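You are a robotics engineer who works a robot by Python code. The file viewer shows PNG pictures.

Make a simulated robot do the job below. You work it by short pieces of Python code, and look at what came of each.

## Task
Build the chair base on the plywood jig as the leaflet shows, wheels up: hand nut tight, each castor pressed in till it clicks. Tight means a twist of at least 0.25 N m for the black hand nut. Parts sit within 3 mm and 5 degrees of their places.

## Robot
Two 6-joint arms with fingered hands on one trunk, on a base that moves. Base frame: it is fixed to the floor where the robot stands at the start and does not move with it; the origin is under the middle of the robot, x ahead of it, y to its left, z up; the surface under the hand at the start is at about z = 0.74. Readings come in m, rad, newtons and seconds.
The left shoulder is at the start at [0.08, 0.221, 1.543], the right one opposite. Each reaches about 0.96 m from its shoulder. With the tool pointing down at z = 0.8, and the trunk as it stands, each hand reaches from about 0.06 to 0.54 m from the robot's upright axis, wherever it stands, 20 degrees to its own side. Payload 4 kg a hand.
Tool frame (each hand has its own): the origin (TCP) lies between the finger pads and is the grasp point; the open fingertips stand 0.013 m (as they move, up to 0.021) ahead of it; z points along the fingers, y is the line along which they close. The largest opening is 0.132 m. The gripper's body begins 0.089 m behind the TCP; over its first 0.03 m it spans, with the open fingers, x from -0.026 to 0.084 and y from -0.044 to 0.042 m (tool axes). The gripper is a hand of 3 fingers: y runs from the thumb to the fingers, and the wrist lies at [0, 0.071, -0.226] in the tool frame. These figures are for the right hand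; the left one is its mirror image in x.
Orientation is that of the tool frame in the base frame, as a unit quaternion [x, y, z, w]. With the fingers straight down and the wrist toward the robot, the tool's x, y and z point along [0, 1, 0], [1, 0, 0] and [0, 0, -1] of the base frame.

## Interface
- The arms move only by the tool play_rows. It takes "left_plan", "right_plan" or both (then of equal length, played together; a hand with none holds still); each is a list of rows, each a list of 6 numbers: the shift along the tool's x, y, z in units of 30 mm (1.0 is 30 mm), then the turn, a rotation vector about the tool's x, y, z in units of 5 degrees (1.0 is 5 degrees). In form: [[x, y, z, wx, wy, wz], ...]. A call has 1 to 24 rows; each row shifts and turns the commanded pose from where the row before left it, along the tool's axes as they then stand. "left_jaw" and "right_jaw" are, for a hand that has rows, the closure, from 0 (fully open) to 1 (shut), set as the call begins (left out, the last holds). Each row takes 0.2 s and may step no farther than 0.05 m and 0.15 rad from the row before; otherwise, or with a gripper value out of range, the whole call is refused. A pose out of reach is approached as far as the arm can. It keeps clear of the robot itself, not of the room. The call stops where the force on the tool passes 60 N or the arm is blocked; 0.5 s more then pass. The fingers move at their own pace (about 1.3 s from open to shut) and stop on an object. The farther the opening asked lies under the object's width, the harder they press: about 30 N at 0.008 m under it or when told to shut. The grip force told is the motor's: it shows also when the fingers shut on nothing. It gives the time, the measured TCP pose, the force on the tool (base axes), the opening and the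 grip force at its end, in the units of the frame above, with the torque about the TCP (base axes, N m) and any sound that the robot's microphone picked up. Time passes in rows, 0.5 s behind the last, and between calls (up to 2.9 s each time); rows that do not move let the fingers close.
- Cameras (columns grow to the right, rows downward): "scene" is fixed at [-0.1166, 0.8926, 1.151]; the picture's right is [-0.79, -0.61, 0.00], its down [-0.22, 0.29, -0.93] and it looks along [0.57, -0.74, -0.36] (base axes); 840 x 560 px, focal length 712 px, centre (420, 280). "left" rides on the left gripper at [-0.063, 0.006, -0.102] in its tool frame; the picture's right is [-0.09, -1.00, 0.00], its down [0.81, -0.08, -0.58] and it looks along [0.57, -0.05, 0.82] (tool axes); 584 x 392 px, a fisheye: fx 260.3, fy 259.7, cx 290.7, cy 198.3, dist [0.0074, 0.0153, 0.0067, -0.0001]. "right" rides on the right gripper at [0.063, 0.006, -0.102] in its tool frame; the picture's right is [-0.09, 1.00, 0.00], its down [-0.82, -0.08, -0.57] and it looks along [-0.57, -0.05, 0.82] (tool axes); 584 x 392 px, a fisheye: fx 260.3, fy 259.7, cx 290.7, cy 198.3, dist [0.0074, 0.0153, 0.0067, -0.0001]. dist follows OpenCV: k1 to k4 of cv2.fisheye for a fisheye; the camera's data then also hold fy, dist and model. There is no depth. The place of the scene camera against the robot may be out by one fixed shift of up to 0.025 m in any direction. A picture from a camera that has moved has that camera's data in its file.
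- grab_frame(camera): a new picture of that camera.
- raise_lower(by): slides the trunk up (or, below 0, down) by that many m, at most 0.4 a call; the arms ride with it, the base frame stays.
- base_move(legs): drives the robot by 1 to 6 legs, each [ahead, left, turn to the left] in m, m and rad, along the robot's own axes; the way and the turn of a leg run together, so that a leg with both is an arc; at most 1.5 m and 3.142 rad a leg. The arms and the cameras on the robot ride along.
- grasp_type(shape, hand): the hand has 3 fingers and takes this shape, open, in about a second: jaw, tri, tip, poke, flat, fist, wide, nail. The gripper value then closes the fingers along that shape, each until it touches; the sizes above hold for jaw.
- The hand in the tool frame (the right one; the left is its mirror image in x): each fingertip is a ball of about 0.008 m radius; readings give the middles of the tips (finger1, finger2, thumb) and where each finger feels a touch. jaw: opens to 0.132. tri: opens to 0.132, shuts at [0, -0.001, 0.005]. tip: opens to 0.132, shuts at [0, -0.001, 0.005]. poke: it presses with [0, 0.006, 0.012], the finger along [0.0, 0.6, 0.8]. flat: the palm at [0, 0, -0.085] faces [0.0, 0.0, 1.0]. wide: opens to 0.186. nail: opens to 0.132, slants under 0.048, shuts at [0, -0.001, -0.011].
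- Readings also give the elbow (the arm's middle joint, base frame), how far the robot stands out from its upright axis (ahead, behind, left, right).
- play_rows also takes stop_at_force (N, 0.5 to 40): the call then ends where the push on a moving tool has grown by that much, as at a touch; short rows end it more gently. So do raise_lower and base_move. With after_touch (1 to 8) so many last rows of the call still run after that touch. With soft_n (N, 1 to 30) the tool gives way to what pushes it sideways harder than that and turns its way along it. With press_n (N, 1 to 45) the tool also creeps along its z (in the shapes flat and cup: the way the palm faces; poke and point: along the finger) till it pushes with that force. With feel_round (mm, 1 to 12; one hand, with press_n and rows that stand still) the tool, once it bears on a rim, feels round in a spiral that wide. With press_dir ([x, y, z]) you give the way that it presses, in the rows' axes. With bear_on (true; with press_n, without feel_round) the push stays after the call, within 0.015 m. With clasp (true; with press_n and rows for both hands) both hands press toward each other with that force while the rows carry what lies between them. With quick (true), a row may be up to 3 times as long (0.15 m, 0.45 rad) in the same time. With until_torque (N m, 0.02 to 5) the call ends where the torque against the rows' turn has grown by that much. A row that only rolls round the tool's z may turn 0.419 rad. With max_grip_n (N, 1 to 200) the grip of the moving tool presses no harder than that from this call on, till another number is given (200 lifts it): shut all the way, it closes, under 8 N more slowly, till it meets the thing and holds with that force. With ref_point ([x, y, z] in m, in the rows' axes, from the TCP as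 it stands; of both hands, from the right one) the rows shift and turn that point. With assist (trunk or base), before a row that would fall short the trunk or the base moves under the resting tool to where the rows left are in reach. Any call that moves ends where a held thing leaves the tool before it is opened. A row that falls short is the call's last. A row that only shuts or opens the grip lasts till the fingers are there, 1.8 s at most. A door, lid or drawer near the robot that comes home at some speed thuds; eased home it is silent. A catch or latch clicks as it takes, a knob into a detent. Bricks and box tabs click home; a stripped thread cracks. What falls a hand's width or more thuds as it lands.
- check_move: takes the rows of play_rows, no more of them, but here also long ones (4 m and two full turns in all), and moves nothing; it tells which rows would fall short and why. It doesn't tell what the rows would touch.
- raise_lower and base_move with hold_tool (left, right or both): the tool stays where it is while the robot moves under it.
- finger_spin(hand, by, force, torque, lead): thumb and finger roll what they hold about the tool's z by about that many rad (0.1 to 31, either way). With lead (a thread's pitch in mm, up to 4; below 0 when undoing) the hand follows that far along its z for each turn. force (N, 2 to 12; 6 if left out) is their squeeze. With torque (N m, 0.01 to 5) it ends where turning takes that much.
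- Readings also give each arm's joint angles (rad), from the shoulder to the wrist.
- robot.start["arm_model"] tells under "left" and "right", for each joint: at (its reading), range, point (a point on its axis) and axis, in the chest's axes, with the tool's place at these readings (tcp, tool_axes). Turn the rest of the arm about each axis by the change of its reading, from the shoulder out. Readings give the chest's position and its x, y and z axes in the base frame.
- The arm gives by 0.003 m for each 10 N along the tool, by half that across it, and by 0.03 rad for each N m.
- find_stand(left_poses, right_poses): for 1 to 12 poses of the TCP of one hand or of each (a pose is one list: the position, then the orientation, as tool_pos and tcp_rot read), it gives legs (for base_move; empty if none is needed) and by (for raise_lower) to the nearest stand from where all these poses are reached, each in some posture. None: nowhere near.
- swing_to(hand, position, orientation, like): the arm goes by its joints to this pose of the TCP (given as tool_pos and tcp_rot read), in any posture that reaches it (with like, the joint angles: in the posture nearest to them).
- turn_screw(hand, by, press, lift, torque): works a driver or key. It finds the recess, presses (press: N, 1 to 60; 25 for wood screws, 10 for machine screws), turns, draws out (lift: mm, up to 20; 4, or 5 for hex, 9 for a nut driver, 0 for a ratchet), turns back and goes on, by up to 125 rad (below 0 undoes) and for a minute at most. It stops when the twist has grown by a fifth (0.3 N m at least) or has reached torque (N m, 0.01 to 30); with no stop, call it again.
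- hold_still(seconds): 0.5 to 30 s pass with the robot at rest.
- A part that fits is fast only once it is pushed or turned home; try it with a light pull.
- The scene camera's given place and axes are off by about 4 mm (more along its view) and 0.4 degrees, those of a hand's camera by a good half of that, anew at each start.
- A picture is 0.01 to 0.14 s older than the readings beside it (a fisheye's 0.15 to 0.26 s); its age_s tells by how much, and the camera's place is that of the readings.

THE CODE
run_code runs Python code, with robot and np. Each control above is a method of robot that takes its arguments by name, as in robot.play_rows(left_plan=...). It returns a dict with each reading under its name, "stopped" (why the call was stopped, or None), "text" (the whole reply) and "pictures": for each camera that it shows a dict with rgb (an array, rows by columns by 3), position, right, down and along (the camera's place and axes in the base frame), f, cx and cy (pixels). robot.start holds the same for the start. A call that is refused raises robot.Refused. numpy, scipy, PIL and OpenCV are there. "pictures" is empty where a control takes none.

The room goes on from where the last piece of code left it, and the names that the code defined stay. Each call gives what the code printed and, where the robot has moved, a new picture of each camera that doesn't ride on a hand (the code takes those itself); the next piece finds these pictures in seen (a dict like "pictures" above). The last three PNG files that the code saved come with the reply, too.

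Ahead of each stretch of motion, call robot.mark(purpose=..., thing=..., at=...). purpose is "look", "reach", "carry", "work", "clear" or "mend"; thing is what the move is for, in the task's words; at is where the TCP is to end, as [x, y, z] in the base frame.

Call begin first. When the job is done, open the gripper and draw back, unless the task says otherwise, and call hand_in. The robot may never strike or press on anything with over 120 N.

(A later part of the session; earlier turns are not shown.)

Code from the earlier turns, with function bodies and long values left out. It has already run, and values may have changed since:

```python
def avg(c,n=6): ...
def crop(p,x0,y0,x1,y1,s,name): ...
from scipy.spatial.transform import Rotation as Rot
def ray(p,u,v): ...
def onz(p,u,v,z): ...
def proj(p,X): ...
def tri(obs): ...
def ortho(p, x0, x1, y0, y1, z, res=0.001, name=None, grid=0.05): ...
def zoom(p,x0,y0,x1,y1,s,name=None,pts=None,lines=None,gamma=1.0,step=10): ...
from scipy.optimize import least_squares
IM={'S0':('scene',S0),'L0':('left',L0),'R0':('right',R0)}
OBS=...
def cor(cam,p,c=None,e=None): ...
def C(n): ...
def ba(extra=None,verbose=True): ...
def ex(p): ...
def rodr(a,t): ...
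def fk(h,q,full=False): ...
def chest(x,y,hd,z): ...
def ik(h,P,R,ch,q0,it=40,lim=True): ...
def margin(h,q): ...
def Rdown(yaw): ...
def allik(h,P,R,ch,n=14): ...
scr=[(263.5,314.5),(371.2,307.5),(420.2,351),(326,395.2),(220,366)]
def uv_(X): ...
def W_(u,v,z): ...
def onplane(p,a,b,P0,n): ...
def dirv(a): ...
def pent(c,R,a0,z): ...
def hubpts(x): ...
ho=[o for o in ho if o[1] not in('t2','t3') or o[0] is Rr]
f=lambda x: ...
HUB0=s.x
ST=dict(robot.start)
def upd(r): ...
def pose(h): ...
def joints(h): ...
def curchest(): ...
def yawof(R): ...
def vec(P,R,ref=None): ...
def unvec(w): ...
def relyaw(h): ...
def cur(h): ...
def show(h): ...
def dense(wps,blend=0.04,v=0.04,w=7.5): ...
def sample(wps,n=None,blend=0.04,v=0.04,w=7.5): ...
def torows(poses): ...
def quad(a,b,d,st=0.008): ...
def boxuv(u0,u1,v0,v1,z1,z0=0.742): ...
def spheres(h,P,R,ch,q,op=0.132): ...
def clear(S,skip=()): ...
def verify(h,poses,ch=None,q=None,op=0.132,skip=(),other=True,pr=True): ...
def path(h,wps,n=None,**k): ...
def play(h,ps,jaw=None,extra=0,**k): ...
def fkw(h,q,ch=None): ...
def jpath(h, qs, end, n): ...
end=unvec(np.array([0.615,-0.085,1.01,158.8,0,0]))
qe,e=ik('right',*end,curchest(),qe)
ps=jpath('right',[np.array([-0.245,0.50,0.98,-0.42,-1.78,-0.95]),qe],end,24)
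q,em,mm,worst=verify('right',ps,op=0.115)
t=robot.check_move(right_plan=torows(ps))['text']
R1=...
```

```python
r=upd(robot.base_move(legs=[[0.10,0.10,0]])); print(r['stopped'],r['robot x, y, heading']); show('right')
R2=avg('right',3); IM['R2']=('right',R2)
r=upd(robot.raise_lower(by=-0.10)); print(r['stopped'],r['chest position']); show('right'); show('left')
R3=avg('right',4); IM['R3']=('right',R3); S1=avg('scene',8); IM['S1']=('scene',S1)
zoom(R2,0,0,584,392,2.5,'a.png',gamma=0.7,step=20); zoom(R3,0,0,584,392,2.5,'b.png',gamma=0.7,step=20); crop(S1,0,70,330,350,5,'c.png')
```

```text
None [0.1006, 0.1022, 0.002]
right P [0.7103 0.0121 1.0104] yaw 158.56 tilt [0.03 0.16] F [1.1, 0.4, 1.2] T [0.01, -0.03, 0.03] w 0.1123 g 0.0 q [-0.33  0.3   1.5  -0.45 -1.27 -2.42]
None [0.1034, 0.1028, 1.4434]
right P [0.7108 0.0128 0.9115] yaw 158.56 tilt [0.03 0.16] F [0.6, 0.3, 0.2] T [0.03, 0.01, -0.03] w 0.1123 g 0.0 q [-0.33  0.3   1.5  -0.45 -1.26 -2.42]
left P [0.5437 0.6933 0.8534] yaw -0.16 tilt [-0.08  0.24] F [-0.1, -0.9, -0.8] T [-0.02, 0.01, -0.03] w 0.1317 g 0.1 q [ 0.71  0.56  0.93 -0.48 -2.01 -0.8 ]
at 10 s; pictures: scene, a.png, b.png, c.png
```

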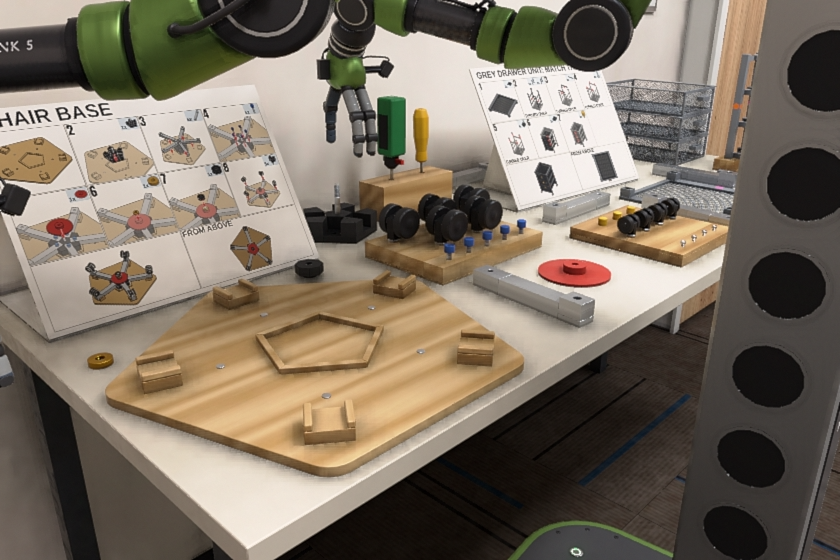

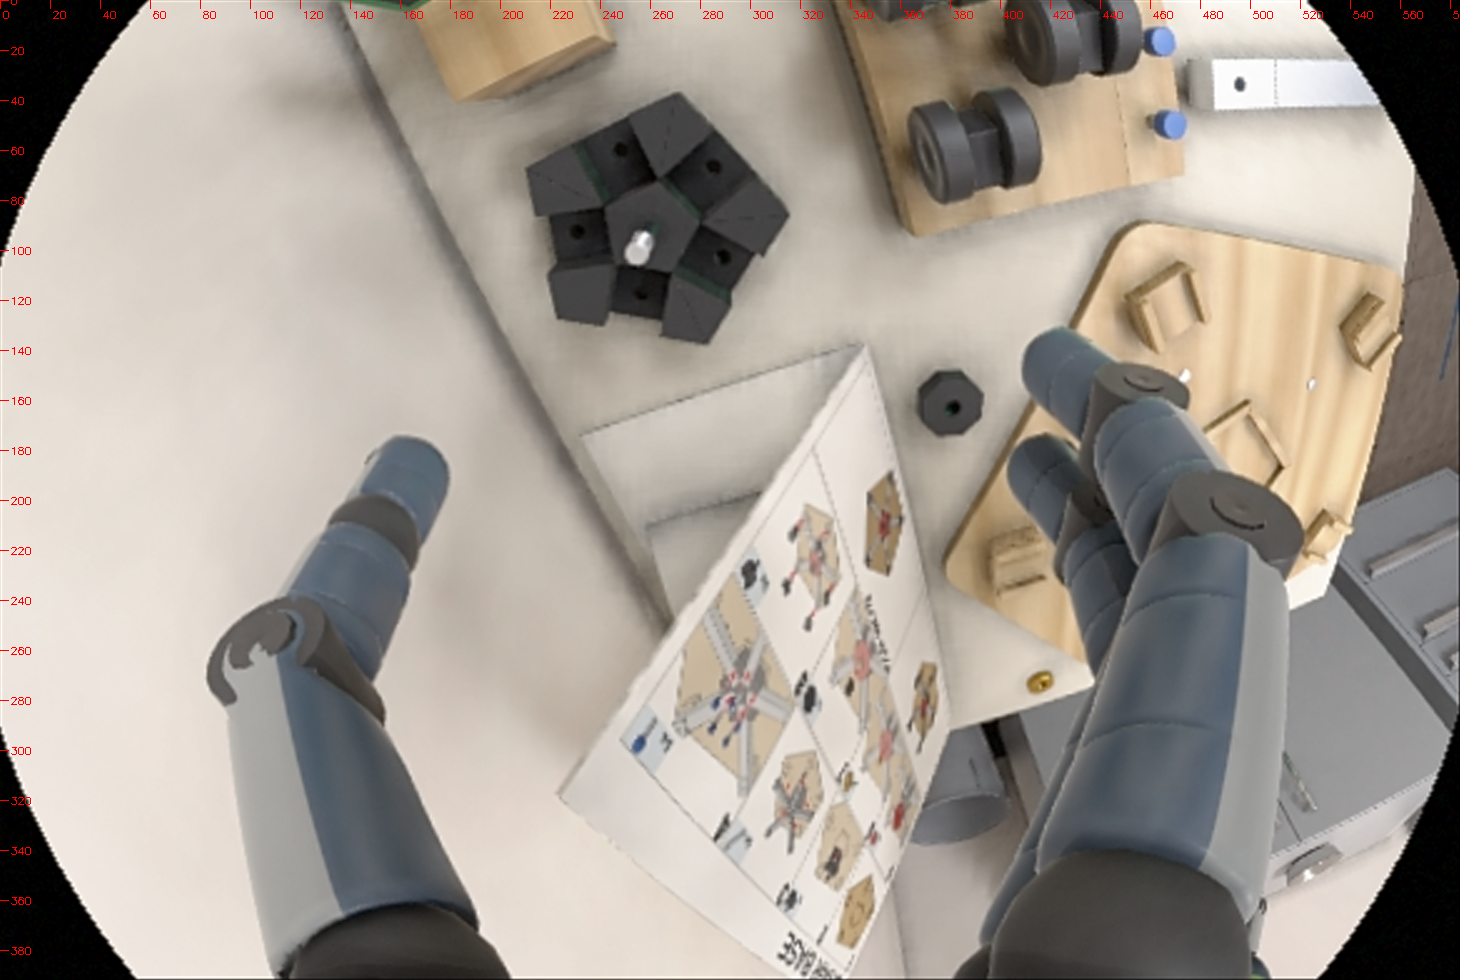

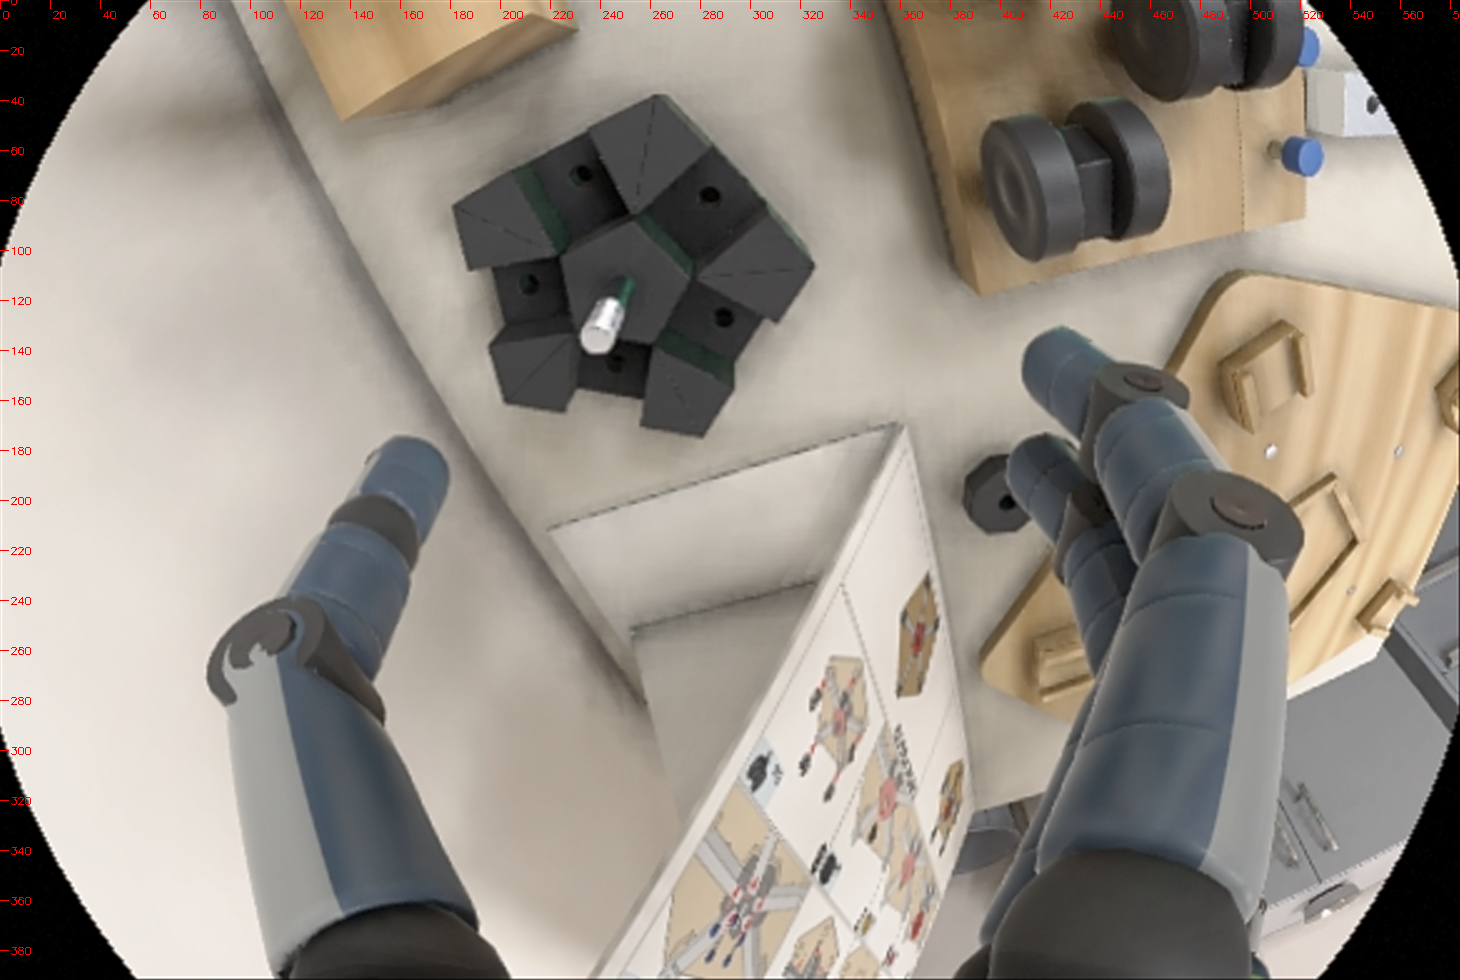

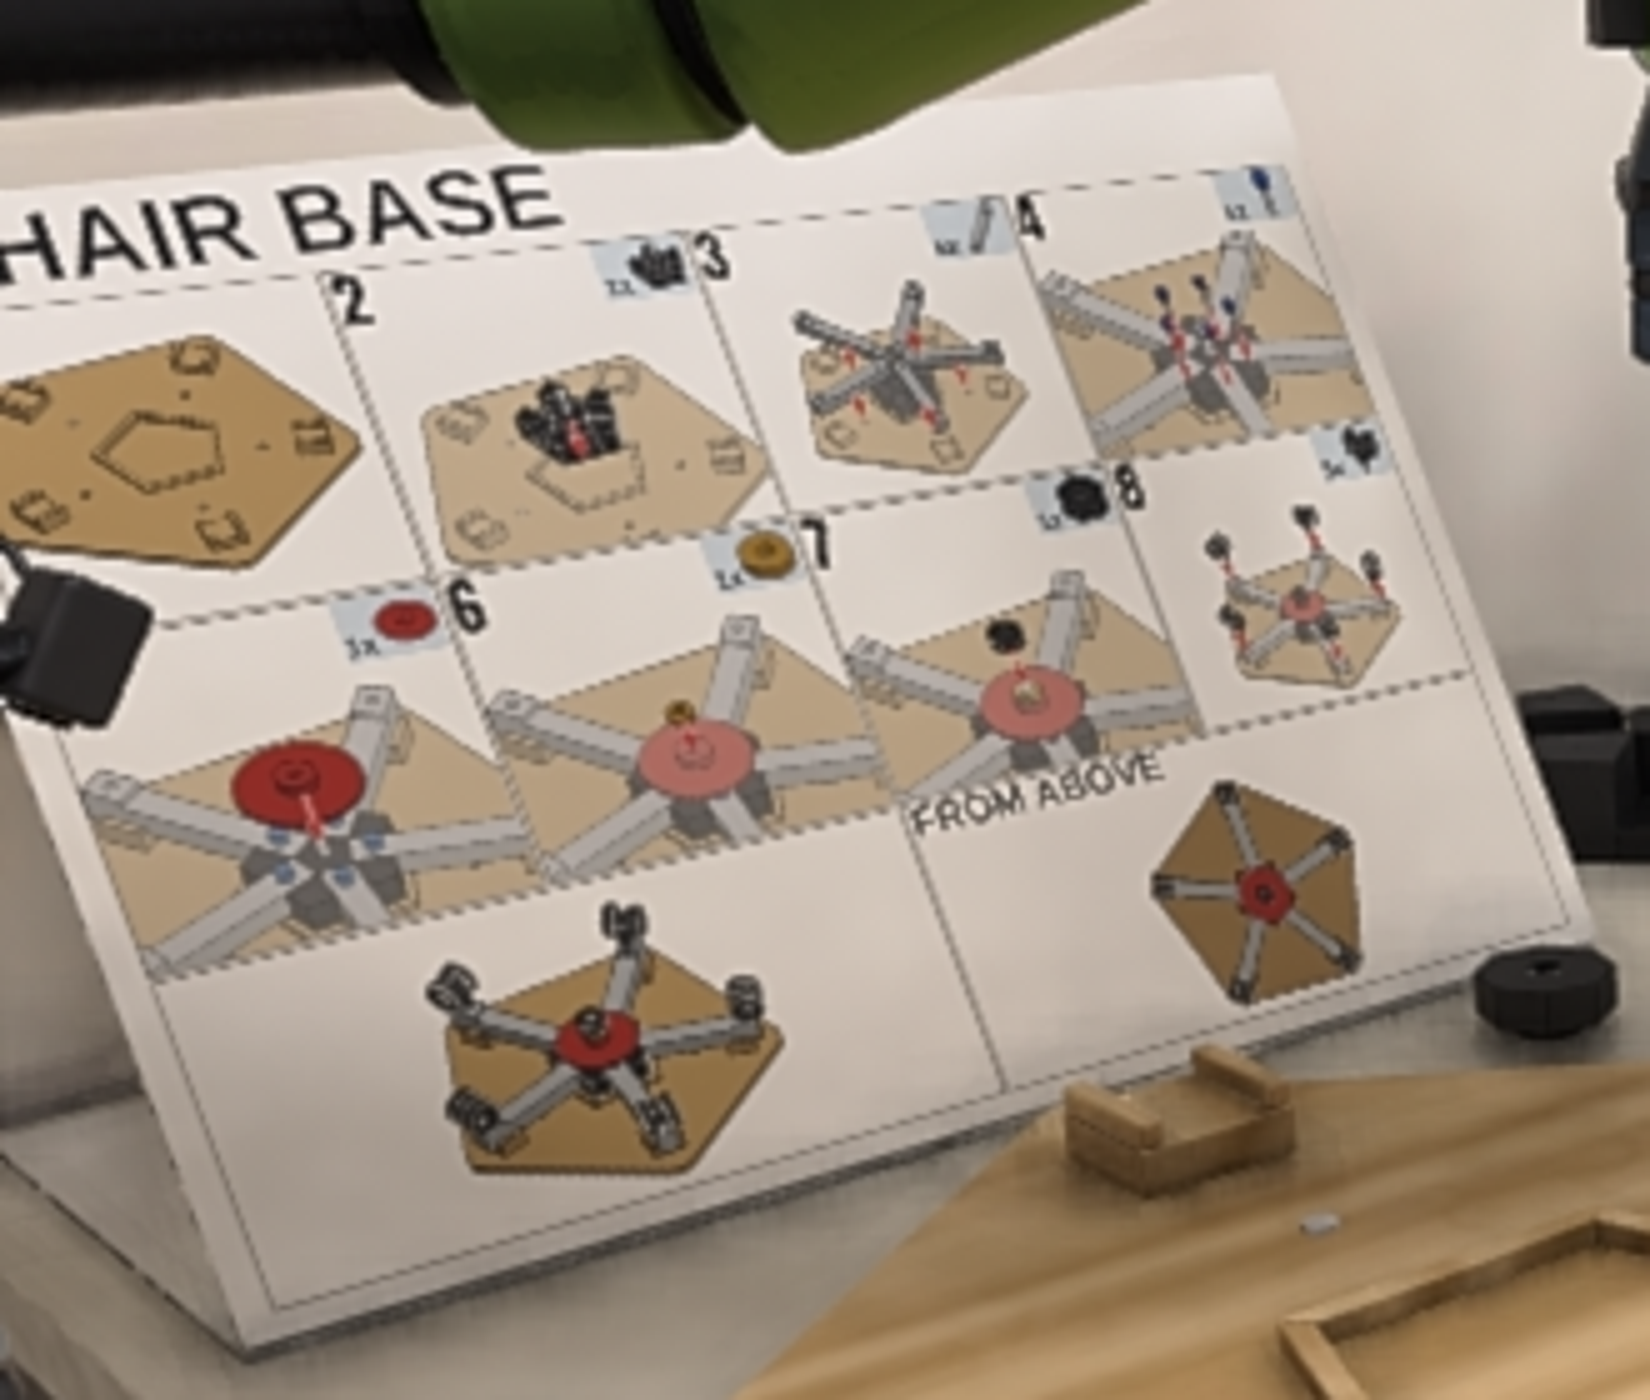

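```python
def gray(p): return p['rgb'].astype(float).mean(2)
def blob(p,u,v,r=4,dark=True):
    g=gray(p); 
    for _ in range(3):
        ys,xs=np.mgrid[int(v-r-1):int(v+r+3),int(u-r-1):int(u+r+3)]; ok=(ys>=0)&(xs>=0)&(ys<g.shape[0])&(xs<g.shape[1]); ys,xs=ys[ok],xs[ok]
        d=np.hypot(xs-u,ys-v); val=g[ys,xs]*(1 if dark else -1); m=d<=r; bg=np.median(val[(d>r-1)&m]); lo=val[m].min()
        w=np.clip((bg-val)/(bg-lo+1e-6),0,0.7); w=np.where(m,np.clip(w-0.2,0,1),0); u,v=(w*xs).sum()/w.sum(),(w*ys).sum()/w.sum()
    return (round(u,2),round(v,2))
def add(n,**o): OBS.setdefault(n,{}).update(o)
add('red',R1=(477.2,22)); add('pin4',R1=(401.2,8.4)); add('pin3',R1=(410,43.6)); add('pin2',R1=(416.8,77.6),R2=(464.4,16.8),S0=(468.4,238.2)); add('pin1',R1=(420.8,109.2),R2=(468.4,50),R3=(522,62.8),S0=(449.2,244.6))
add('leg1p',R1=blob(R1,456.8,114.4),R2=blob(R2,496,33.6),S0=(490,270.2)); add('leg1s',R1=blob(R1,530.4,105.2),S0=(577,297.6))
add('nut',R1=(343.6,228.8),R2=(381.6,163.2),R3=(402.8,200.8),S0=(308.6,263)); add('washer',R1=(385.6,303.6),R2=(416.4,273.2))
add('scr0',R1=(398,260.4),S0=scr[0]); add('scr1',R2=(474,150),R3=(508.4,180.4),S0=scr[1]); add('scr2',R2=(524.8,153.6),R3=(559.6,180.8),S0=scr[2]); add('scr3',R3=(540.4,236.4),S0=scr[3])
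add('ydrv',R1=(138,44)); add('tb',R1=(166.8,148.4),R2=(183.6,40),R3=(136.8,48.8))
add('leaf1TR',R1=(210.8,363.6),R2=(223.4,317.4),S0=(255,84.6))
add('hh0',R1=(257.2,157.2),R2=blob(R2,285.6,66.4),R3=blob(R3,284,78)); add('hh1',R2=blob(R2,248.4,59.6),R3=blob(R3,232.8,69.6),R0=(401.5,14)); add('hh2',R2=blob(R2,230.8,92.8),R3=blob(R3,211.6,113.6)); add('hh4',R2=blob(R2,289.2,102.8),R3=blob(R3,289.6,126.8),S0=(333.3,232.7))
add('ht0',R2=(315.4,85.8),R3=(326,106.4),S0=(355.7,222.5)); add('ht2',R0=(445,31.7),R2=(210.4,67.2),R3=(181,82.4),R1=(193.6,163)); add('ht3',R2=(223.6,127.2),R3=(201.6,161.6)); add('ht4',R2=(283.6,137.6),R3=(281.6,175.2),R1=(257.6,214.8))
add('stud',R2=(254.6,101),R3=(238.8,135.2),S0=(336,183.3))
ba(ex)
```

```text
tcorner [0.2523 0.6242 0.7425] {'S0': [-0.1, -0.1], 'L0': [0.2, 0.0]}
washer [0.6217 0.5322 0.7522] {'S0': [-0.0, -0.2], 'L0': [0.3, 0.1], 'R1': [0.0, 0.5], 'R2': [-0.4, -0.4]}
leaf_in [0.7226 0.5336 0.7558] {'S0': [0.1, 0.0], 'L0': [-0.1, 0.1]}
leaf_out [0.7211 0.5428 0.7483] {'S0': [0.2, 0.3], 'L0': [-0.3, 0.1]}
crA1 [0.5446 0.5312 0.7761] {'S0': [-0.1, 0.2], 'L0': [-0.0, -0.2]}
crA2 [0.5021 0.5511 0.7754] {'S0': [-0.1, -0.2], 'L0': [0.1, 0.0]}
crB1 [0.3026 0.5128 0.7561] {'S0': [0.0, -0.0], 'L0': [-0.0, 0.0]}
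red [ 0.3183 -0.0752  0.7589] {'S0': [0.0, -0.0], 'R0': [-0.5, -0.3], 'R1': [-0.5, -0.4]}
pin5 [ 0.445  -0.1258  0.7919] {'S0': [-0.4, 0.8], 'R0': [-0.1, 0.3]}
pin4 [ 0.4514 -0.0843  0.7917] {'S0': [-0.0, -0.1], 'R0': [1.7, 2.4], 'R1': [6.4, 32.9]}
pin3 [ 0.4564 -0.0391  0.7917] {'S0': [-0.0, 0.2], 'R0': [1.5, 1.8], 'R1': [4.6, 32.0]}
blk [ 0.4201 -0.1581  0.7698] {'S0': [0.1, -0.1], 'R0': [0.1, -0.1]}
leg2s [ 0.4738 -0.3061  0.7763] {'S0': [-0.2, 0.2], 'R0': [-0.1, 0.2]}
leg2p [ 0.4552 -0.4627  0.7683] {'S0': [0.2, -0.3], 'R0': [0.2, -0.4]}
leaf2 [ 0.5584 -0.3167  0.7486] {'S0': [0.1, -0.0], 'R0': [0.1, -0.1]}
tb [ 0.7863 -0.1001  0.815 ] {'S0': [-0.2, -0.4], 'R0': [-0.2, -0.5], 'R1': [0.0, -0.0], 'R2': [-0.8, 0.9], 'R3': [0.1, -0.9]}
drv [ 0.7468 -0.1483  0.8153] {'S0': [-0.2, -0.1], 'R0': [-0.1, 0.0]}
ydrv [ 0.736  -0.2318  0.8153] {'S0': [0.1, -0.1], 'R0': [-0.4, -0.5], 'R1': [-0.6, -0.1]}
pin2 [0.4624 0.0052 0.7915] {'R1': [2.2, 29.8], 'R2': [-1.7, -2.0], 'S0': [0.0, 0.2]}
pin1 [0.4676 0.0515 0.7922] {'R1': [2.2, 28.6], 'R2': [-0.4, -0.5], 'R3': [-0.1, -0.9], 'S0': [-0.7, 0.3]}
leg1p [0.3937 0.0492 0.7677] {'R1': [-0.3, -0.3], 'R2': [0.2, 0.4], 'S0': [0.1, -0.1]}
leg1s [0.2388 0.0817 0.7748] {'R1': [-0.3, 0.2], 'S0': [0.2, -0.1]}
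nut [0.6356 0.1838 0.764 ] {'R1': [-0.0, -0.6], 'R2': [-0.6, 0.1], 'R3': [0.6, 0.1], 'S0': [-0.2, -0.1]}
scr0 [0.556  0.343  0.7569] {'R1': [0.2, -0.5], 'S0': [-0.3, -0.2]}
scr1 [0.4604 0.2382 0.7556] {'R2': [-0.3, 0.3], 'R3': [-0.0, 0.1], 'S0': [0.4, 0.0]}
scr2 [0.3316 0.2984 0.7557] {'R2': [-0.5, 0.4], 'R3': [-0.1, 0.2], 'S0': [0.5, -0.1]}
scr3 [0.3479 0.439  0.7565] {'R3': [0.1, -0.1], 'S0': [-0.1, -0.0]}
leaf1TR [0.8191 0.1061 1.0096] {'R1': [-0.5, -0.2], 'R2': [0.3, 0.0], 'S0': [-0.1, -0.1]}
hh0 [ 0.7046 -0.0095  0.7604] {'R1': [-0.6, -0.2], 'R2': [0.3, -0.1], 'R3': [0.1, 0.2]}
hh1 [ 0.7424 -0.0405  0.7611] {'R2': [-0.1, -0.3], 'R3': [-0.4, -0.2], 'R0': [-0.3, -0.9]}
hh2 [ 0.7902 -0.011   0.7462] {'R2': [0.3, 0.3], 'R3': [-0.2, -0.2]}
hh4 [0.7231 0.0384 0.7583] {'R2': [0.2, 0.2], 'R3': [-0.2, 0.0], 'S0': [0.3, 0.1]}
ht0 [0.6807 0.0272 0.7822] {'R2': [0.4, -0.1], 'R3': [-0.2, -0.1], 'S0': [-0.3, -0.1]}
ht2 [ 0.7838 -0.0566  0.7858] {'R0': [0.4, -0.6], 'R2': [0.6, 0.0], 'R3': [-0.2, -0.2], 'R1': [-0.4, -0.6]}
ht3 [0.8125 0.02   0.7873] {'R2': [-0.2, -0.1], 'R3': [0.1, 0.1]}
ht4 [0.7497 0.0735 0.7827] {'R2': [0.0, 0.2], 'R3': [0.1, -0.2], 'R1': [-0.2, 0.1]}
stud [0.7463 0.0018 0.8357] {'R2': [0.4, 0.4], 'R3': [-0.3, -0.0], 'S0': [0.6, 0.2]}
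{'scene': array([ 0.0054,  0.0109,  0.0028, -0.0052, -0.0003, -0.0005]), 'left': array([ 0.0056,  0.0017, -0.0008, -0.0016,  0.0044, -0.0009]), 'right': array([ 0.0002, -0.    ,  0.0018, -0.0105,  0.0018, -0.0014])}
at 10 s; pictures: none, as the robot has not moved
```

```python
add('pin5',R1=(401.2,8.4)); add('pin4',R1=(410,43.6)); add('pin3',R1=(416.8,77.6)); add('pin2',R1=(420.8,109.2)); del OBS['pin1']['R1']
def ex(p):
    r=[(p[f'pin{k}'][2]-p['pin4'][2])/.0003 for k in(1,2,3,5)]+[(p['drv'][2]-p['ydrv'][2])/.0005,(p['drv'][2]-p['tb'][2])/.001,(p['leaf2'][2]-p['leaf_out'][2])/.002,(p['crA1'][2]-p['crA2'][2])/.001]
    r+=[(p[f'scr{k}'][2]-p['scr1'][2])/.0003 for k in(0,2,3)]+[(p[f'ht{k}'][2]-p['ht0'][2])/.0003 for k in(2,3,4)]+[(p[f'hh{k}'][2]-p['hh0'][2])/.0003 for k in(1,2,4)]
    r+=[(p['leg1p'][2]-p['leg2p'][2])/.0003,(p['leg1s'][2]-p['leg2s'][2])/.0003]
    return r
ba(ex)
S=C('S0');Rr=C('R0')
ho=[(C('S0') if p['f']>500 else C('R0'),n,uv) for p,n,uv in ho]
ho2=ho+[(C(i),m,uv) for n,m in dict(hh0='h0',hh1='h1',hh2='h2',hh4='h4',ht0='t0',ht2='t2',ht3='t3',ht4='t4').items() for i,uv in OBS[n].items()]
f=lambda x:np.concatenate([proj(p,hubpts(x)[n])[0]-uv for p,n,uv in ho2])
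s=least_squares(f,HUB0,x_scale=[.001,.001,1]+[.001]*7,loss='soft_l1'); HUB0=s.x; print(HUB0); print(np.round(s.fun,1))
def hublines(x):
    D=hubpts(x); L=[]
    for k in range(5):
        k1=(k+1)%5; L+=[[D[f'it{k}m'],D[f'ot{k}m'],D[f't{k}'],D[f'ot{(k-1)%5}p'],D[f'it{(k-1)%5}p']],[D[f'b{k}'],D[f'b{k1}']],[D[f'it{k}m'],D[f'it{k}p']]]
    return L
zoom(C('R3'),160,20,350,190,6,'a.png',lines=hublines(HUB0),gamma=0.5)
```

```text
tcorner [0.2574 0.6231 0.7426] {'S0': [0.0, -0.0], 'L0': [-0.1, 0.0]}
washer [0.6248 0.5308 0.753 ] {'S0': [0.0, -0.0], 'L0': [0.2, -0.0], 'R1': [0.1, 0.8], 'R2': [-0.5, -0.2]}
leaf_in [0.7249 0.5322 0.757 ] {'S0': [0.1, 0.0], 'L0': [-0.0, 0.1]}
leaf_out [0.7228 0.5415 0.75  ] {'S0': [0.2, 0.1], 'L0': [-0.2, 0.2]}
crA1 [0.5478 0.5301 0.7772] {'S0': [-0.1, 0.3], 'L0': [-0.0, -0.2]}
crA2 [0.5056 0.55   0.7764] {'S0': [-0.0, -0.2], 'L0': [0.1, 0.1]}
crB1 [0.307  0.5119 0.7567] {'S0': [-0.1, 0.0], 'L0': [0.1, -0.1]}
red [ 0.3189 -0.074   0.7602] {'S0': [0.1, -0.0], 'R0': [-0.2, 0.0], 'R1': [-0.3, 0.0]}
pin5 [ 0.4453 -0.1248  0.7937] {'S0': [-0.5, 0.5], 'R0': [0.0, 0.6], 'R1': [0.3, 0.2]}
pin4 [ 0.4503 -0.0803  0.7937] {'S0': [-0.2, 0.0], 'R0': [-0.0, 0.4], 'R1': [0.1, 0.3]}
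pin3 [ 0.4555 -0.0358  0.7937] {'S0': [-0.1, 0.2], 'R0': [-0.0, 0.1], 'R1': [-0.0, 0.1]}
blk [ 0.42   -0.1565  0.7711] {'S0': [0.1, -0.1], 'R0': [0.1, -0.1]}
leg2s [ 0.4727 -0.3049  0.7765] {'S0': [-0.0, 0.6], 'R0': [0.1, 0.1]}
leg2p [ 0.4537 -0.4603  0.769 ] {'S0': [0.3, -0.2], 'R0': [0.2, -0.4]}
leaf2 [ 0.5571 -0.315   0.7499] {'S0': [0.1, -0.1], 'R0': [0.1, -0.1]}
tb [ 0.7866 -0.1011  0.8151] {'S0': [-0.2, -0.3], 'R0': [0.1, -0.1], 'R1': [0.4, 0.1], 'R2': [-0.8, 1.0], 'R3': [0.3, -1.0]}
drv [ 0.7462 -0.1488  0.8155] {'S0': [-0.1, 0.1], 'R0': [-0.0, 0.0]}
ydrv [ 0.7356 -0.2328  0.8155] {'S0': [0.2, -0.0], 'R0': [0.1, -0.2], 'R1': [-0.1, -0.1]}
pin2 [0.4619 0.0082 0.7937] {'R1': [0.1, 0.2], 'R2': [-0.0, -0.3], 'S0': [-0.1, 0.1]}
pin1 [0.4683 0.0526 0.7936] {'R2': [-0.1, 0.0], 'R3': [0.5, -0.4], 'S0': [-0.8, 0.3]}
leg1p [0.3949 0.0495 0.7689] {'R1': [-0.1, -0.1], 'R2': [0.1, 0.2], 'S0': [0.1, -0.2]}
leg1s [0.2405 0.0823 0.7764] {'R1': [-0.1, 0.3], 'S0': [0.2, -0.3]}
nut [0.6371 0.1829 0.7648] {'R1': [0.1, -0.3], 'R2': [-0.7, 0.1], 'R3': [0.5, 0.0], 'S0': [-0.2, -0.1]}
scr0 [0.5589 0.3416 0.7571] {'R1': [-0.0, -0.5], 'S0': [-0.2, 0.1]}
scr1 [0.4625 0.2378 0.7571] {'R2': [-0.3, 0.4], 'R3': [0.1, 0.2], 'S0': [0.4, -0.2]}
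scr2 [0.3342 0.2984 0.757 ] {'R2': [-0.4, 0.4], 'R3': [0.0, 0.2], 'S0': [0.4, -0.1]}
scr3 [0.3517 0.438  0.7571] {'R3': [-0.1, -0.3], 'S0': [-0.1, 0.1]}
leaf1TR [0.8201 0.1049 1.0099] {'R1': [-0.1, 0.1], 'R2': [0.1, -0.2], 'S0': [-0.1, -0.2]}
hh0 [ 0.7053 -0.0099  0.7591] {'R1': [-0.1, -0.3], 'R2': [0.2, 0.0], 'R3': [-0.1, 0.1]}
hh1 [ 0.7432 -0.041   0.7591] {'R2': [-0.1, -0.1], 'R3': [-0.3, -0.1], 'R0': [-0.3, -0.4]}
hh2 [ 0.786  -0.0133  0.7591] {'R2': [0.8, -0.1], 'R3': [-0.5, 0.1]}
hh4 [0.7236 0.0377 0.7591] {'R2': [0.2, 0.3], 'R3': [-0.2, -0.0], 'S0': [0.3, -0.0]}
ht0 [0.6813 0.0266 0.7833] {'R2': [0.3, -0.0], 'R3': [-0.1, -0.1], 'S0': [-0.3, -0.3]}
ht2 [ 0.7853 -0.0575  0.7834] {'R0': [0.4, -0.2], 'R2': [0.4, 0.4], 'R3': [-0.1, -0.1], 'R1': [-0.1, -0.9]}
ht3 [0.8153 0.0201 0.7833] {'R2': [-0.4, 0.3], 'R3': [0.3, -0.2]}
ht4 [0.7505 0.0724 0.7833] {'R2': [-0.0, 0.2], 'R3': [-0.0, -0.4], 'R1': [0.1, 0.3]}
stud [0.7467 0.0012 0.8363] {'R2': [0.4, 0.5], 'R3': [-0.3, -0.1], 'S0': [0.5, 0.1]}
{'scene': array([ 0.0003,  0.008 ,  0.0047, -0.0067,  0.0035,  0.0002]), 'left': array([ 0.0023,  0.0005, -0.0007, -0.0002,  0.0025, -0.0008]), 'right': array([-0.0003,  0.0006,  0.0014, -0.0084, -0.0008,  0.0023])}
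[  0.7467   0.0017 158.8128   0.0708   0.7461   0.7831   0.0154   0.7583   0.0236   0.0428]
[-0.4  0.2 -0.3  0.   0.5 -0.1  0.5 -0.2  0.1 -0.1  0.2  0.   0.5 -0.   0.6 -0.1  0.1  0.2  0.6  0.   0.5  0.5  0.3  0.4  0.6 -0.2  0.4  0.1  0.3  0.3  0.3
 -0.2  1.1 -0.2  0.1  0.2  0.6 -0.3  0.4 -0.3  0.1 -1.2  0.2 -0.5  0.3 -0.3  0.1 -0.2  0.4  0.4  0.2  0.6 -0.8  0.3 -1.2  0.3  0.4 -0.3  0.3 -0.3 -1.  -0.3
  0.2  0.1 -0.1 -0.3  0.3  0.4  1.   0.2  0.7  0.2 -0.3  0.   0.1  0.2  0.4  0.  -0.  -0.7 -0.  -1.3 -0.3 -0.   0.3 -0.6 -0.2  0.1 -0.2 -0.4 -0.   0.3]
at 10 s; pictures: a.png
```

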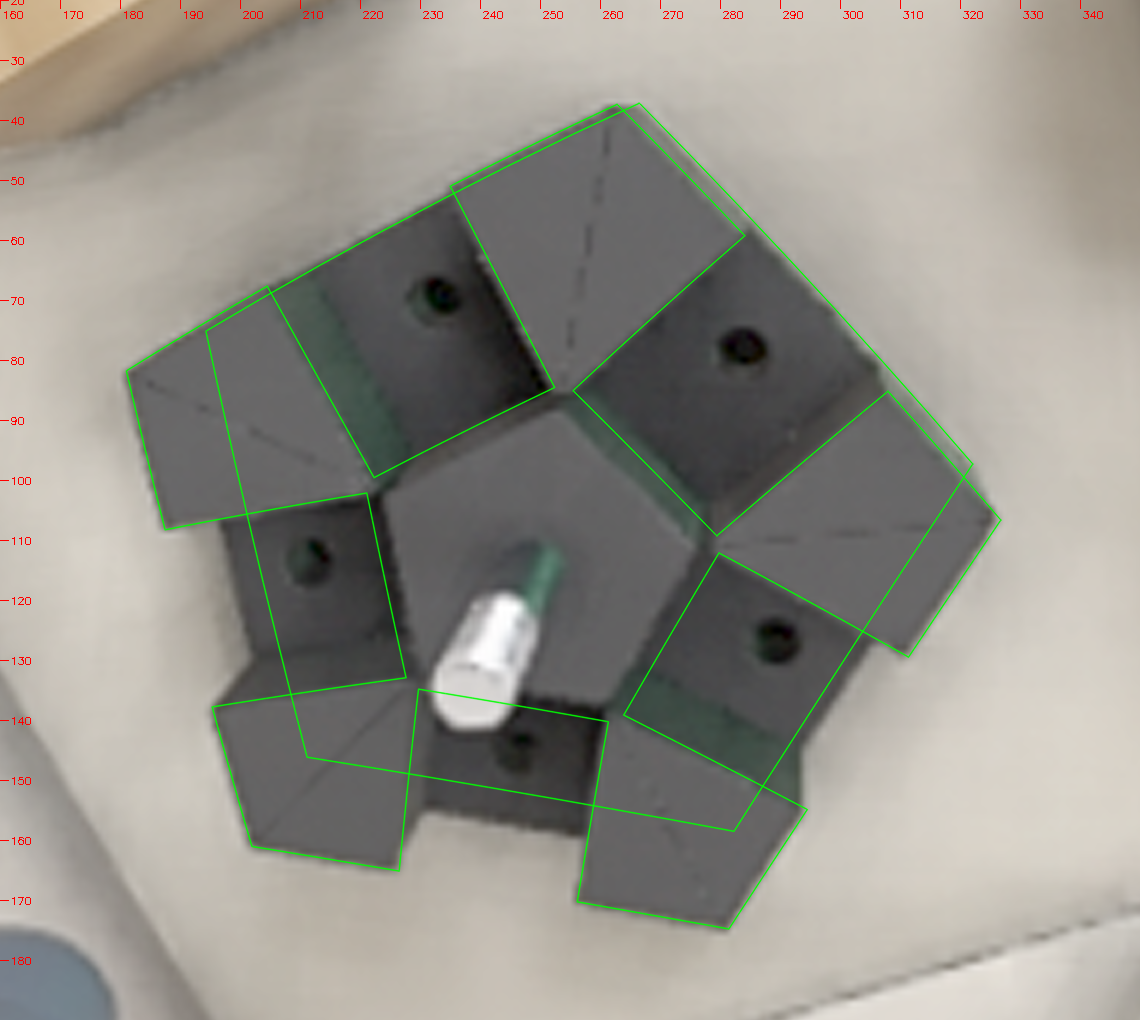

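```python
hubG=np.r_[HUB0[:2],0]+0.021*dirv(158.8)+[0,0,0.776]; print(hubG)
robot.mark(purpose='reach',thing='hub',at=hubG.tolist())
ps=path('right',[np.r_[hubG+[0,0,.085],158.8],np.r_[hubG+[0,0,.035],158.8]],v=0.03)
verify('right',ps,op=0.112)
r=play('right',ps); print(ST['chest position'],pose('right')[0]-ps[-1][0])
R4=avg('right',3); IM['R4']=('right',R4); zoom(C('R4'),0,0,584,392,2.5,'a.png',lines=hublines(HUB0),gamma=0.6,step=20)
```

```text
[0.7271 0.0093 0.776 ]
right 5 rows; ikerr 0.0000 margin (0.6, 5, 1) dq 0.11 clear (0.034, 'castors', 'finger', 3) other arm 0.317 qend [-0.31  0.37  1.1  -0.51 -0.96 -2.27]
right P [0.7266 0.0094 0.8095] yaw 158.65 tilt [-0.03  0.25] F [-0.5, -0.4, 0.6] T [0.0, -0.01, -0.02] w 0.1123 g 0.0 q [-0.31  0.35  1.13 -0.51 -0.97 -2.27]
[0.1038, 0.1029, 1.4434] [-0.0005  0.0001 -0.0015]
at 12 s; pictures: scene, a.png
```

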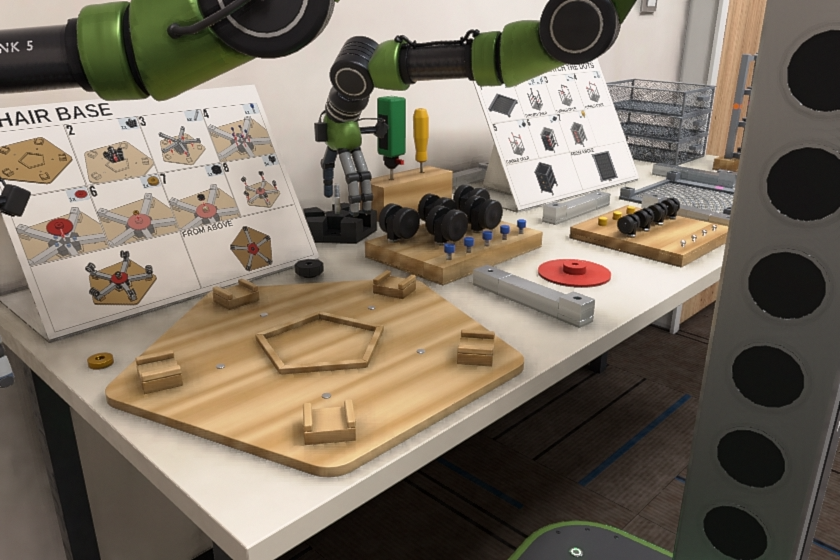

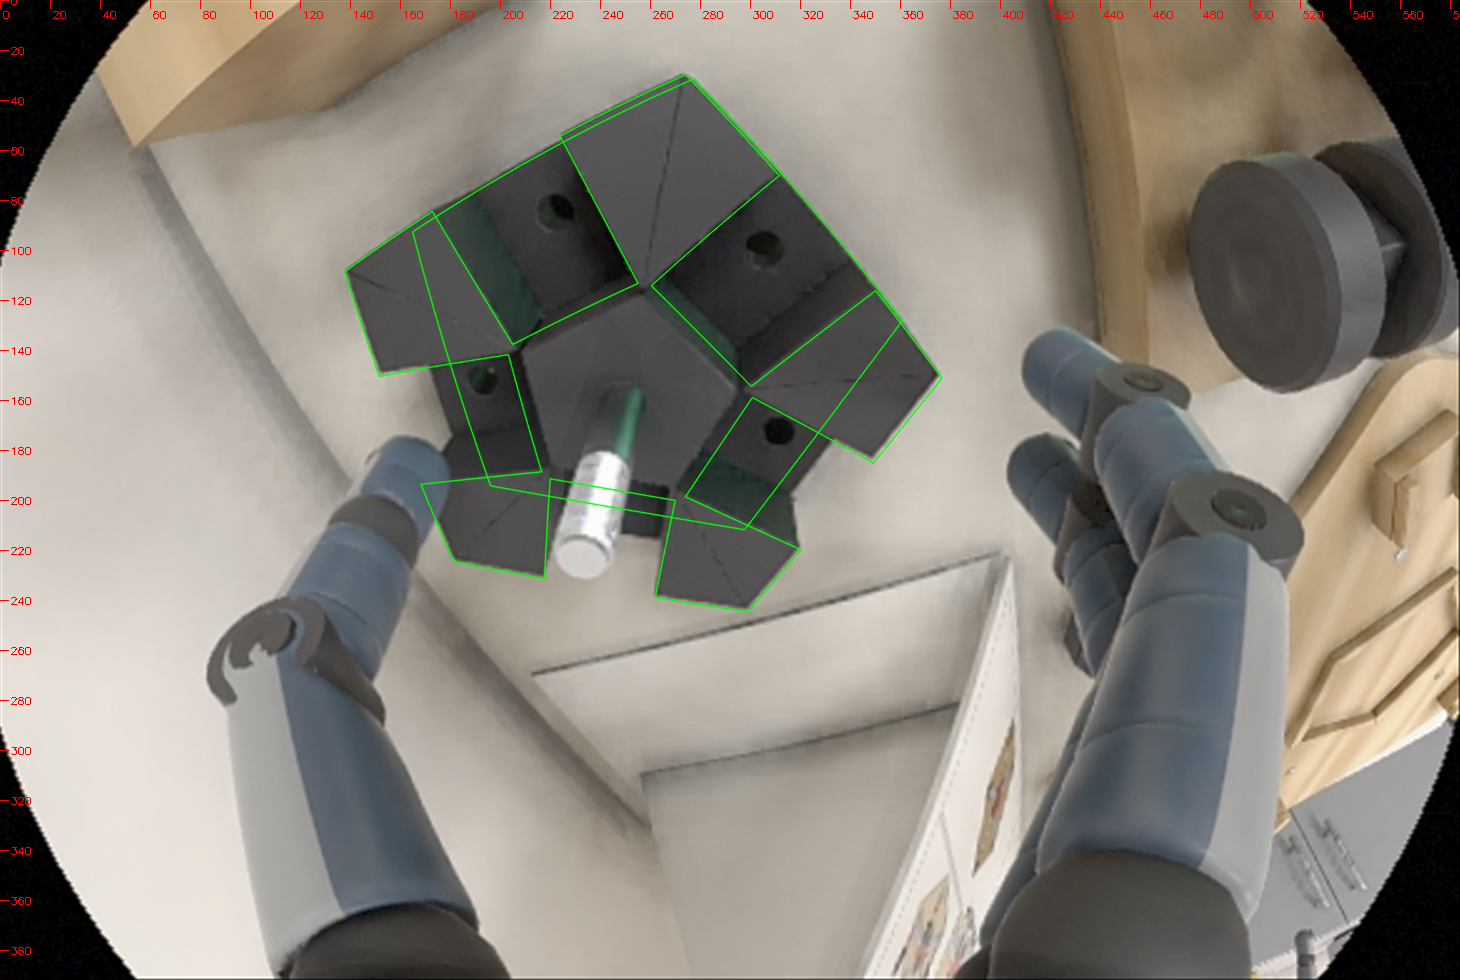

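```python
hubG[2]=0.778
ps=path('right',[np.r_[hubG,158.8]],v=0.015)
r=play('right',ps)
r=upd(robot.play_rows(right_plan=[[0]*6],right_jaw=0.5)); show('right'); print(r['text'])
R5=avg('right',3); IM['R5']=('right',R5); zoom(C('R5'),0,0,584,392,2.5,'a.png',lines=hublines(HUB0),gamma=0.6,step=20)
```

```text
right P [0.7284 0.0106 0.7788] yaw 159.06 tilt [ 0.13 -0.19] F [0.2, 0.7, -0.6] T [0.04, 0.02, -0.01] w 0.1123 g 0.0 q [-0.31  0.38  0.99 -0.55 -0.87 -2.21]
right P [0.7279 0.0098 0.7775] yaw 158.97 tilt [0.25 0.04] F [-0.8, 0.5, 1.1] T [0.03, 0.09, -0.03] w 0.0782 g 29.5 q [-0.31  0.38  0.99 -0.55 -0.87 -2.22]
clock: 14.5
left_tool_pos: [0.5433, 0.6939, 0.8528]
left_tcp_rot: [0.708, 0.706, -0.002, -0.001]
left_force: [0.2, -0.4, 0.0]
left_mean force: [-0.13, -0.03, -0.04]
left_torque: [0.0, -0.03, 0.02]
left_gripper_width: 0.1317
left_grip_force: 0.0
left_shape: jaw
left_fingertips: [[-0.0125, 0.0734, 0.0051], [0.0121, 0.074, 0.0049], [-0.0003, -0.0748, 0.0041]]
left_joint angles: [0.712, 0.559, 0.0, 0.934, -0.482, -2.009, -0.803]
left_elbow: [0.3561, 0.4718, 1.1446]
right_tool_pos: [0.7279, 0.0098, 0.7775]
right_tcp_rot: [-0.566, 0.824, 0.002, 0.001]
right_force: [-0.8, 0.5, 1.1]
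right_mean force: [0.11, 0.01, 0.19]
right_torque: [0.03, 0.09, -0.03]
right_gripper_width: 0.0782
right_grip_force: 29.5
right_shape: jaw
right_fingertips: [[0.0119, 0.0468, 0.005], [-0.0122, 0.0489, 0.0044], [-0.0003, -0.048, 0.0045]]
right_touch: [[0.0095, 0.0424, 0.0053], [-0.0096, 0.0452, 0.0048], [-0.0004, -0.0419, 0.0045]]
right_joint angles: [-0.311, 0.382, 0.0, 0.99, -0.546, -0.869, -2.215]
right_elbow: [0.3441, -0.0683, 1.1105]
right joints allow a turn about the tool's z of: [1.047, -0.524]
trunk travel left (down, up): [-0.696, 0.144]
robot x, y, heading: [0.1006, 0.1023, 0.002]
stands out: [0.703, 0.29, 0.65, 0.309]
chest position: [0.1052, 0.103, 1.4435]
chest axes: [[1.0, -0.0017, -0.0029], [0.0017, 1.0, -0.0013], [0.0029, 0.0013, 1.0]]
at 15 s; pictures: scene, a.png
```

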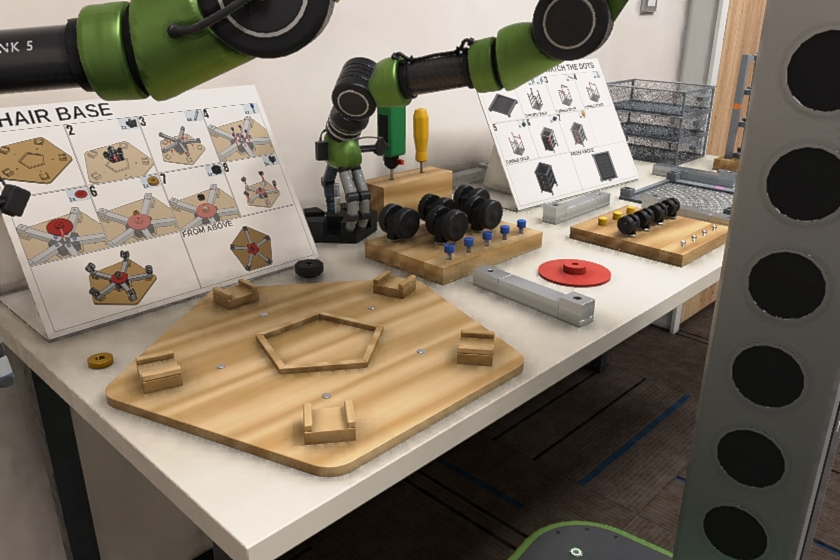

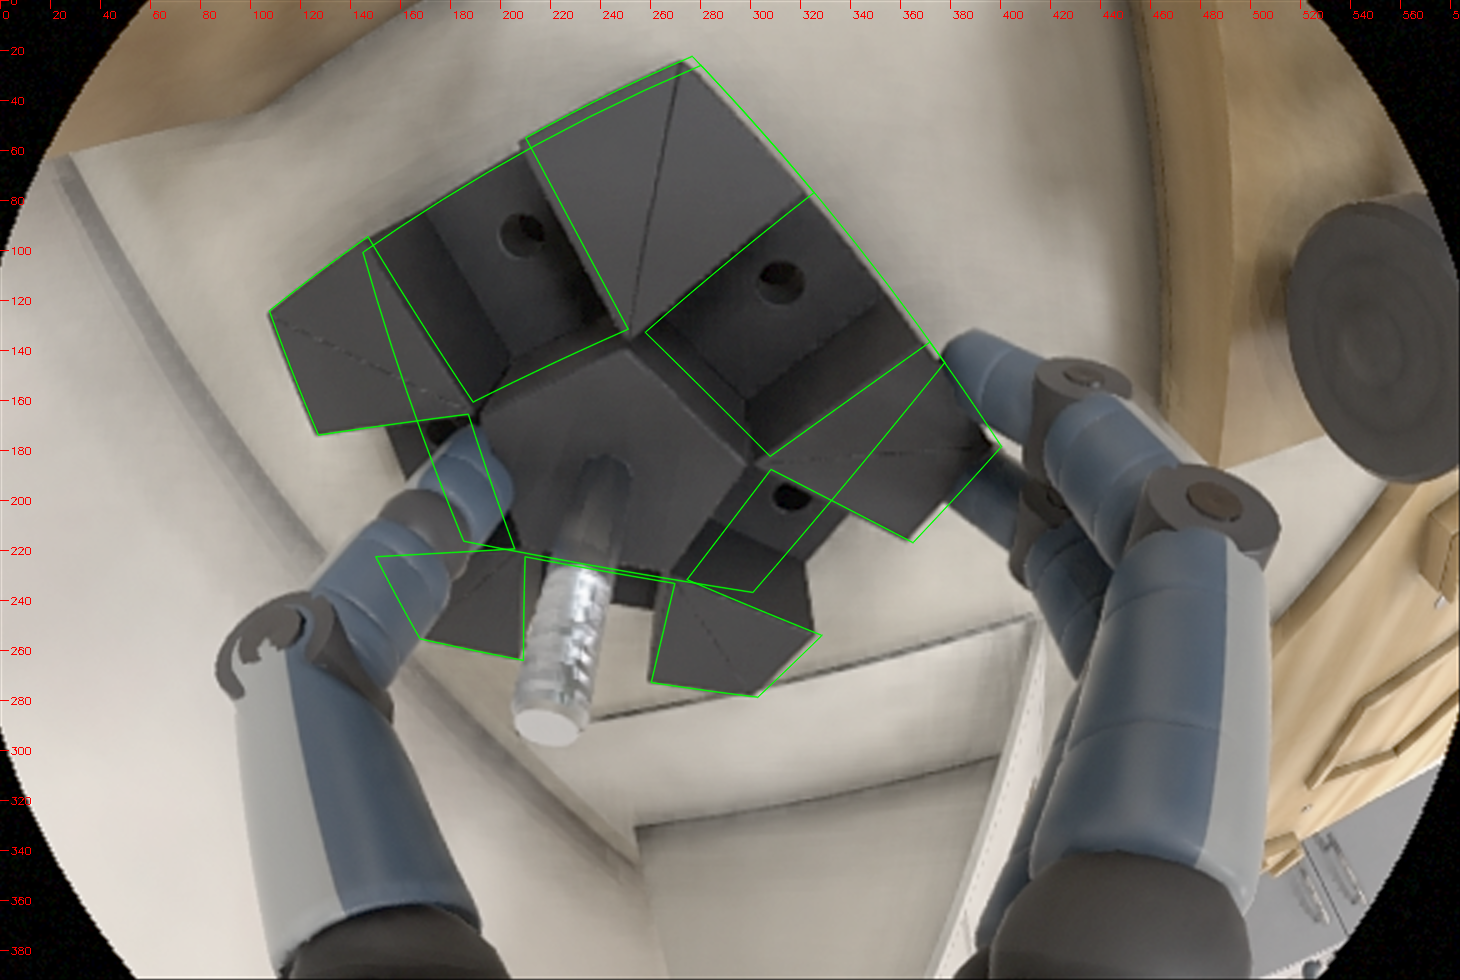

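```python
HELD={'left':[],'right':[]}
_sph=spheres
def spheres(h,P,R,ch,q,op=0.132): return _sph(h,P,R,ch,q,op)+[(P+R@p,r,'held') for p,r in HELD[h]]
P,R=pose('right'); hubT=R.T@(np.r_[HUB0[:2],0.745]-P); print(hubT)
HELD['right']=[(R.T@(np.r_[HUB0[:2],0.762]+0.055*dirv(a)-P),0.018) for a in range(0,360,24)]
JC=np.mean([onz(C('S0'),*s,0.7571) for s in scr],0); print(JC)
JA=-7.0
R2_=Rdown(173); nestG=np.r_[JC[:2],0.756]-R2_@hubT; print(nestG)
ps=path('right',[np.r_[P+[0,0,0.125],159],(0.57,0.06,0.905,161),np.r_[nestG+[0.01,-0.02,0.09],172],np.r_[nestG+[0,0,.028],173]],blend=[0.05,0.09,0.06],v=0.035)
q,em,mm,worst=verify('right',ps,op=0.08)
t=robot.check_move(right_plan=torows(ps))['text']; print(t)
if 'fall short' not in t and worst[0]>0.015:
    robot.mark(purpose='carry',thing='hub',at=nestG.tolist())
    r=play('right',ps,extra=0); print(pose('right')[0]-ps[-1][0])
    R6=avg('right',4); IM['R6']=('right',R6); S2=avg('scene',6); IM['S2']=('scene',S2)
    zoom(C('R6'),0,0,584,392,3,'a.png',gamma=0.6,step=20); zoom(C('S2'),220,220,440,400,7,'b.png',gamma=0.7)
```

```text
[ 0.001  -0.0205  0.0325]
[0.4396 0.3563 0.7571]
[0.4193 0.3597 0.7885]
right 20 rows; ikerr 0.0000 margin (0.48, 4, 15) dq 0.14 clear (0.016, 'castors', 'held', 11) other arm 0.027 qend [-1.24  0.4   1.08 -0.7  -1.36 -1.67]
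every row is in reach
right fingertips at the last pose, as now bent (base frame): [[0.372, 0.354, 0.81], [0.373, 0.378, 0.81], [0.467, 0.354, 0.812]]
right P [0.4188 0.3596 0.8162] yaw 172.54 tilt [-0.33 -0.14] F [-0.2, -0.3, -3.2] T [0.01, 0.08, 0.0] w 0.0783 g 29.7 q [-1.25  0.39  1.09 -0.7  -1.38 -1.66]
[-0.0005 -0.0001 -0.0003]
at 19 s; pictures: scene, a.png, b.png
```

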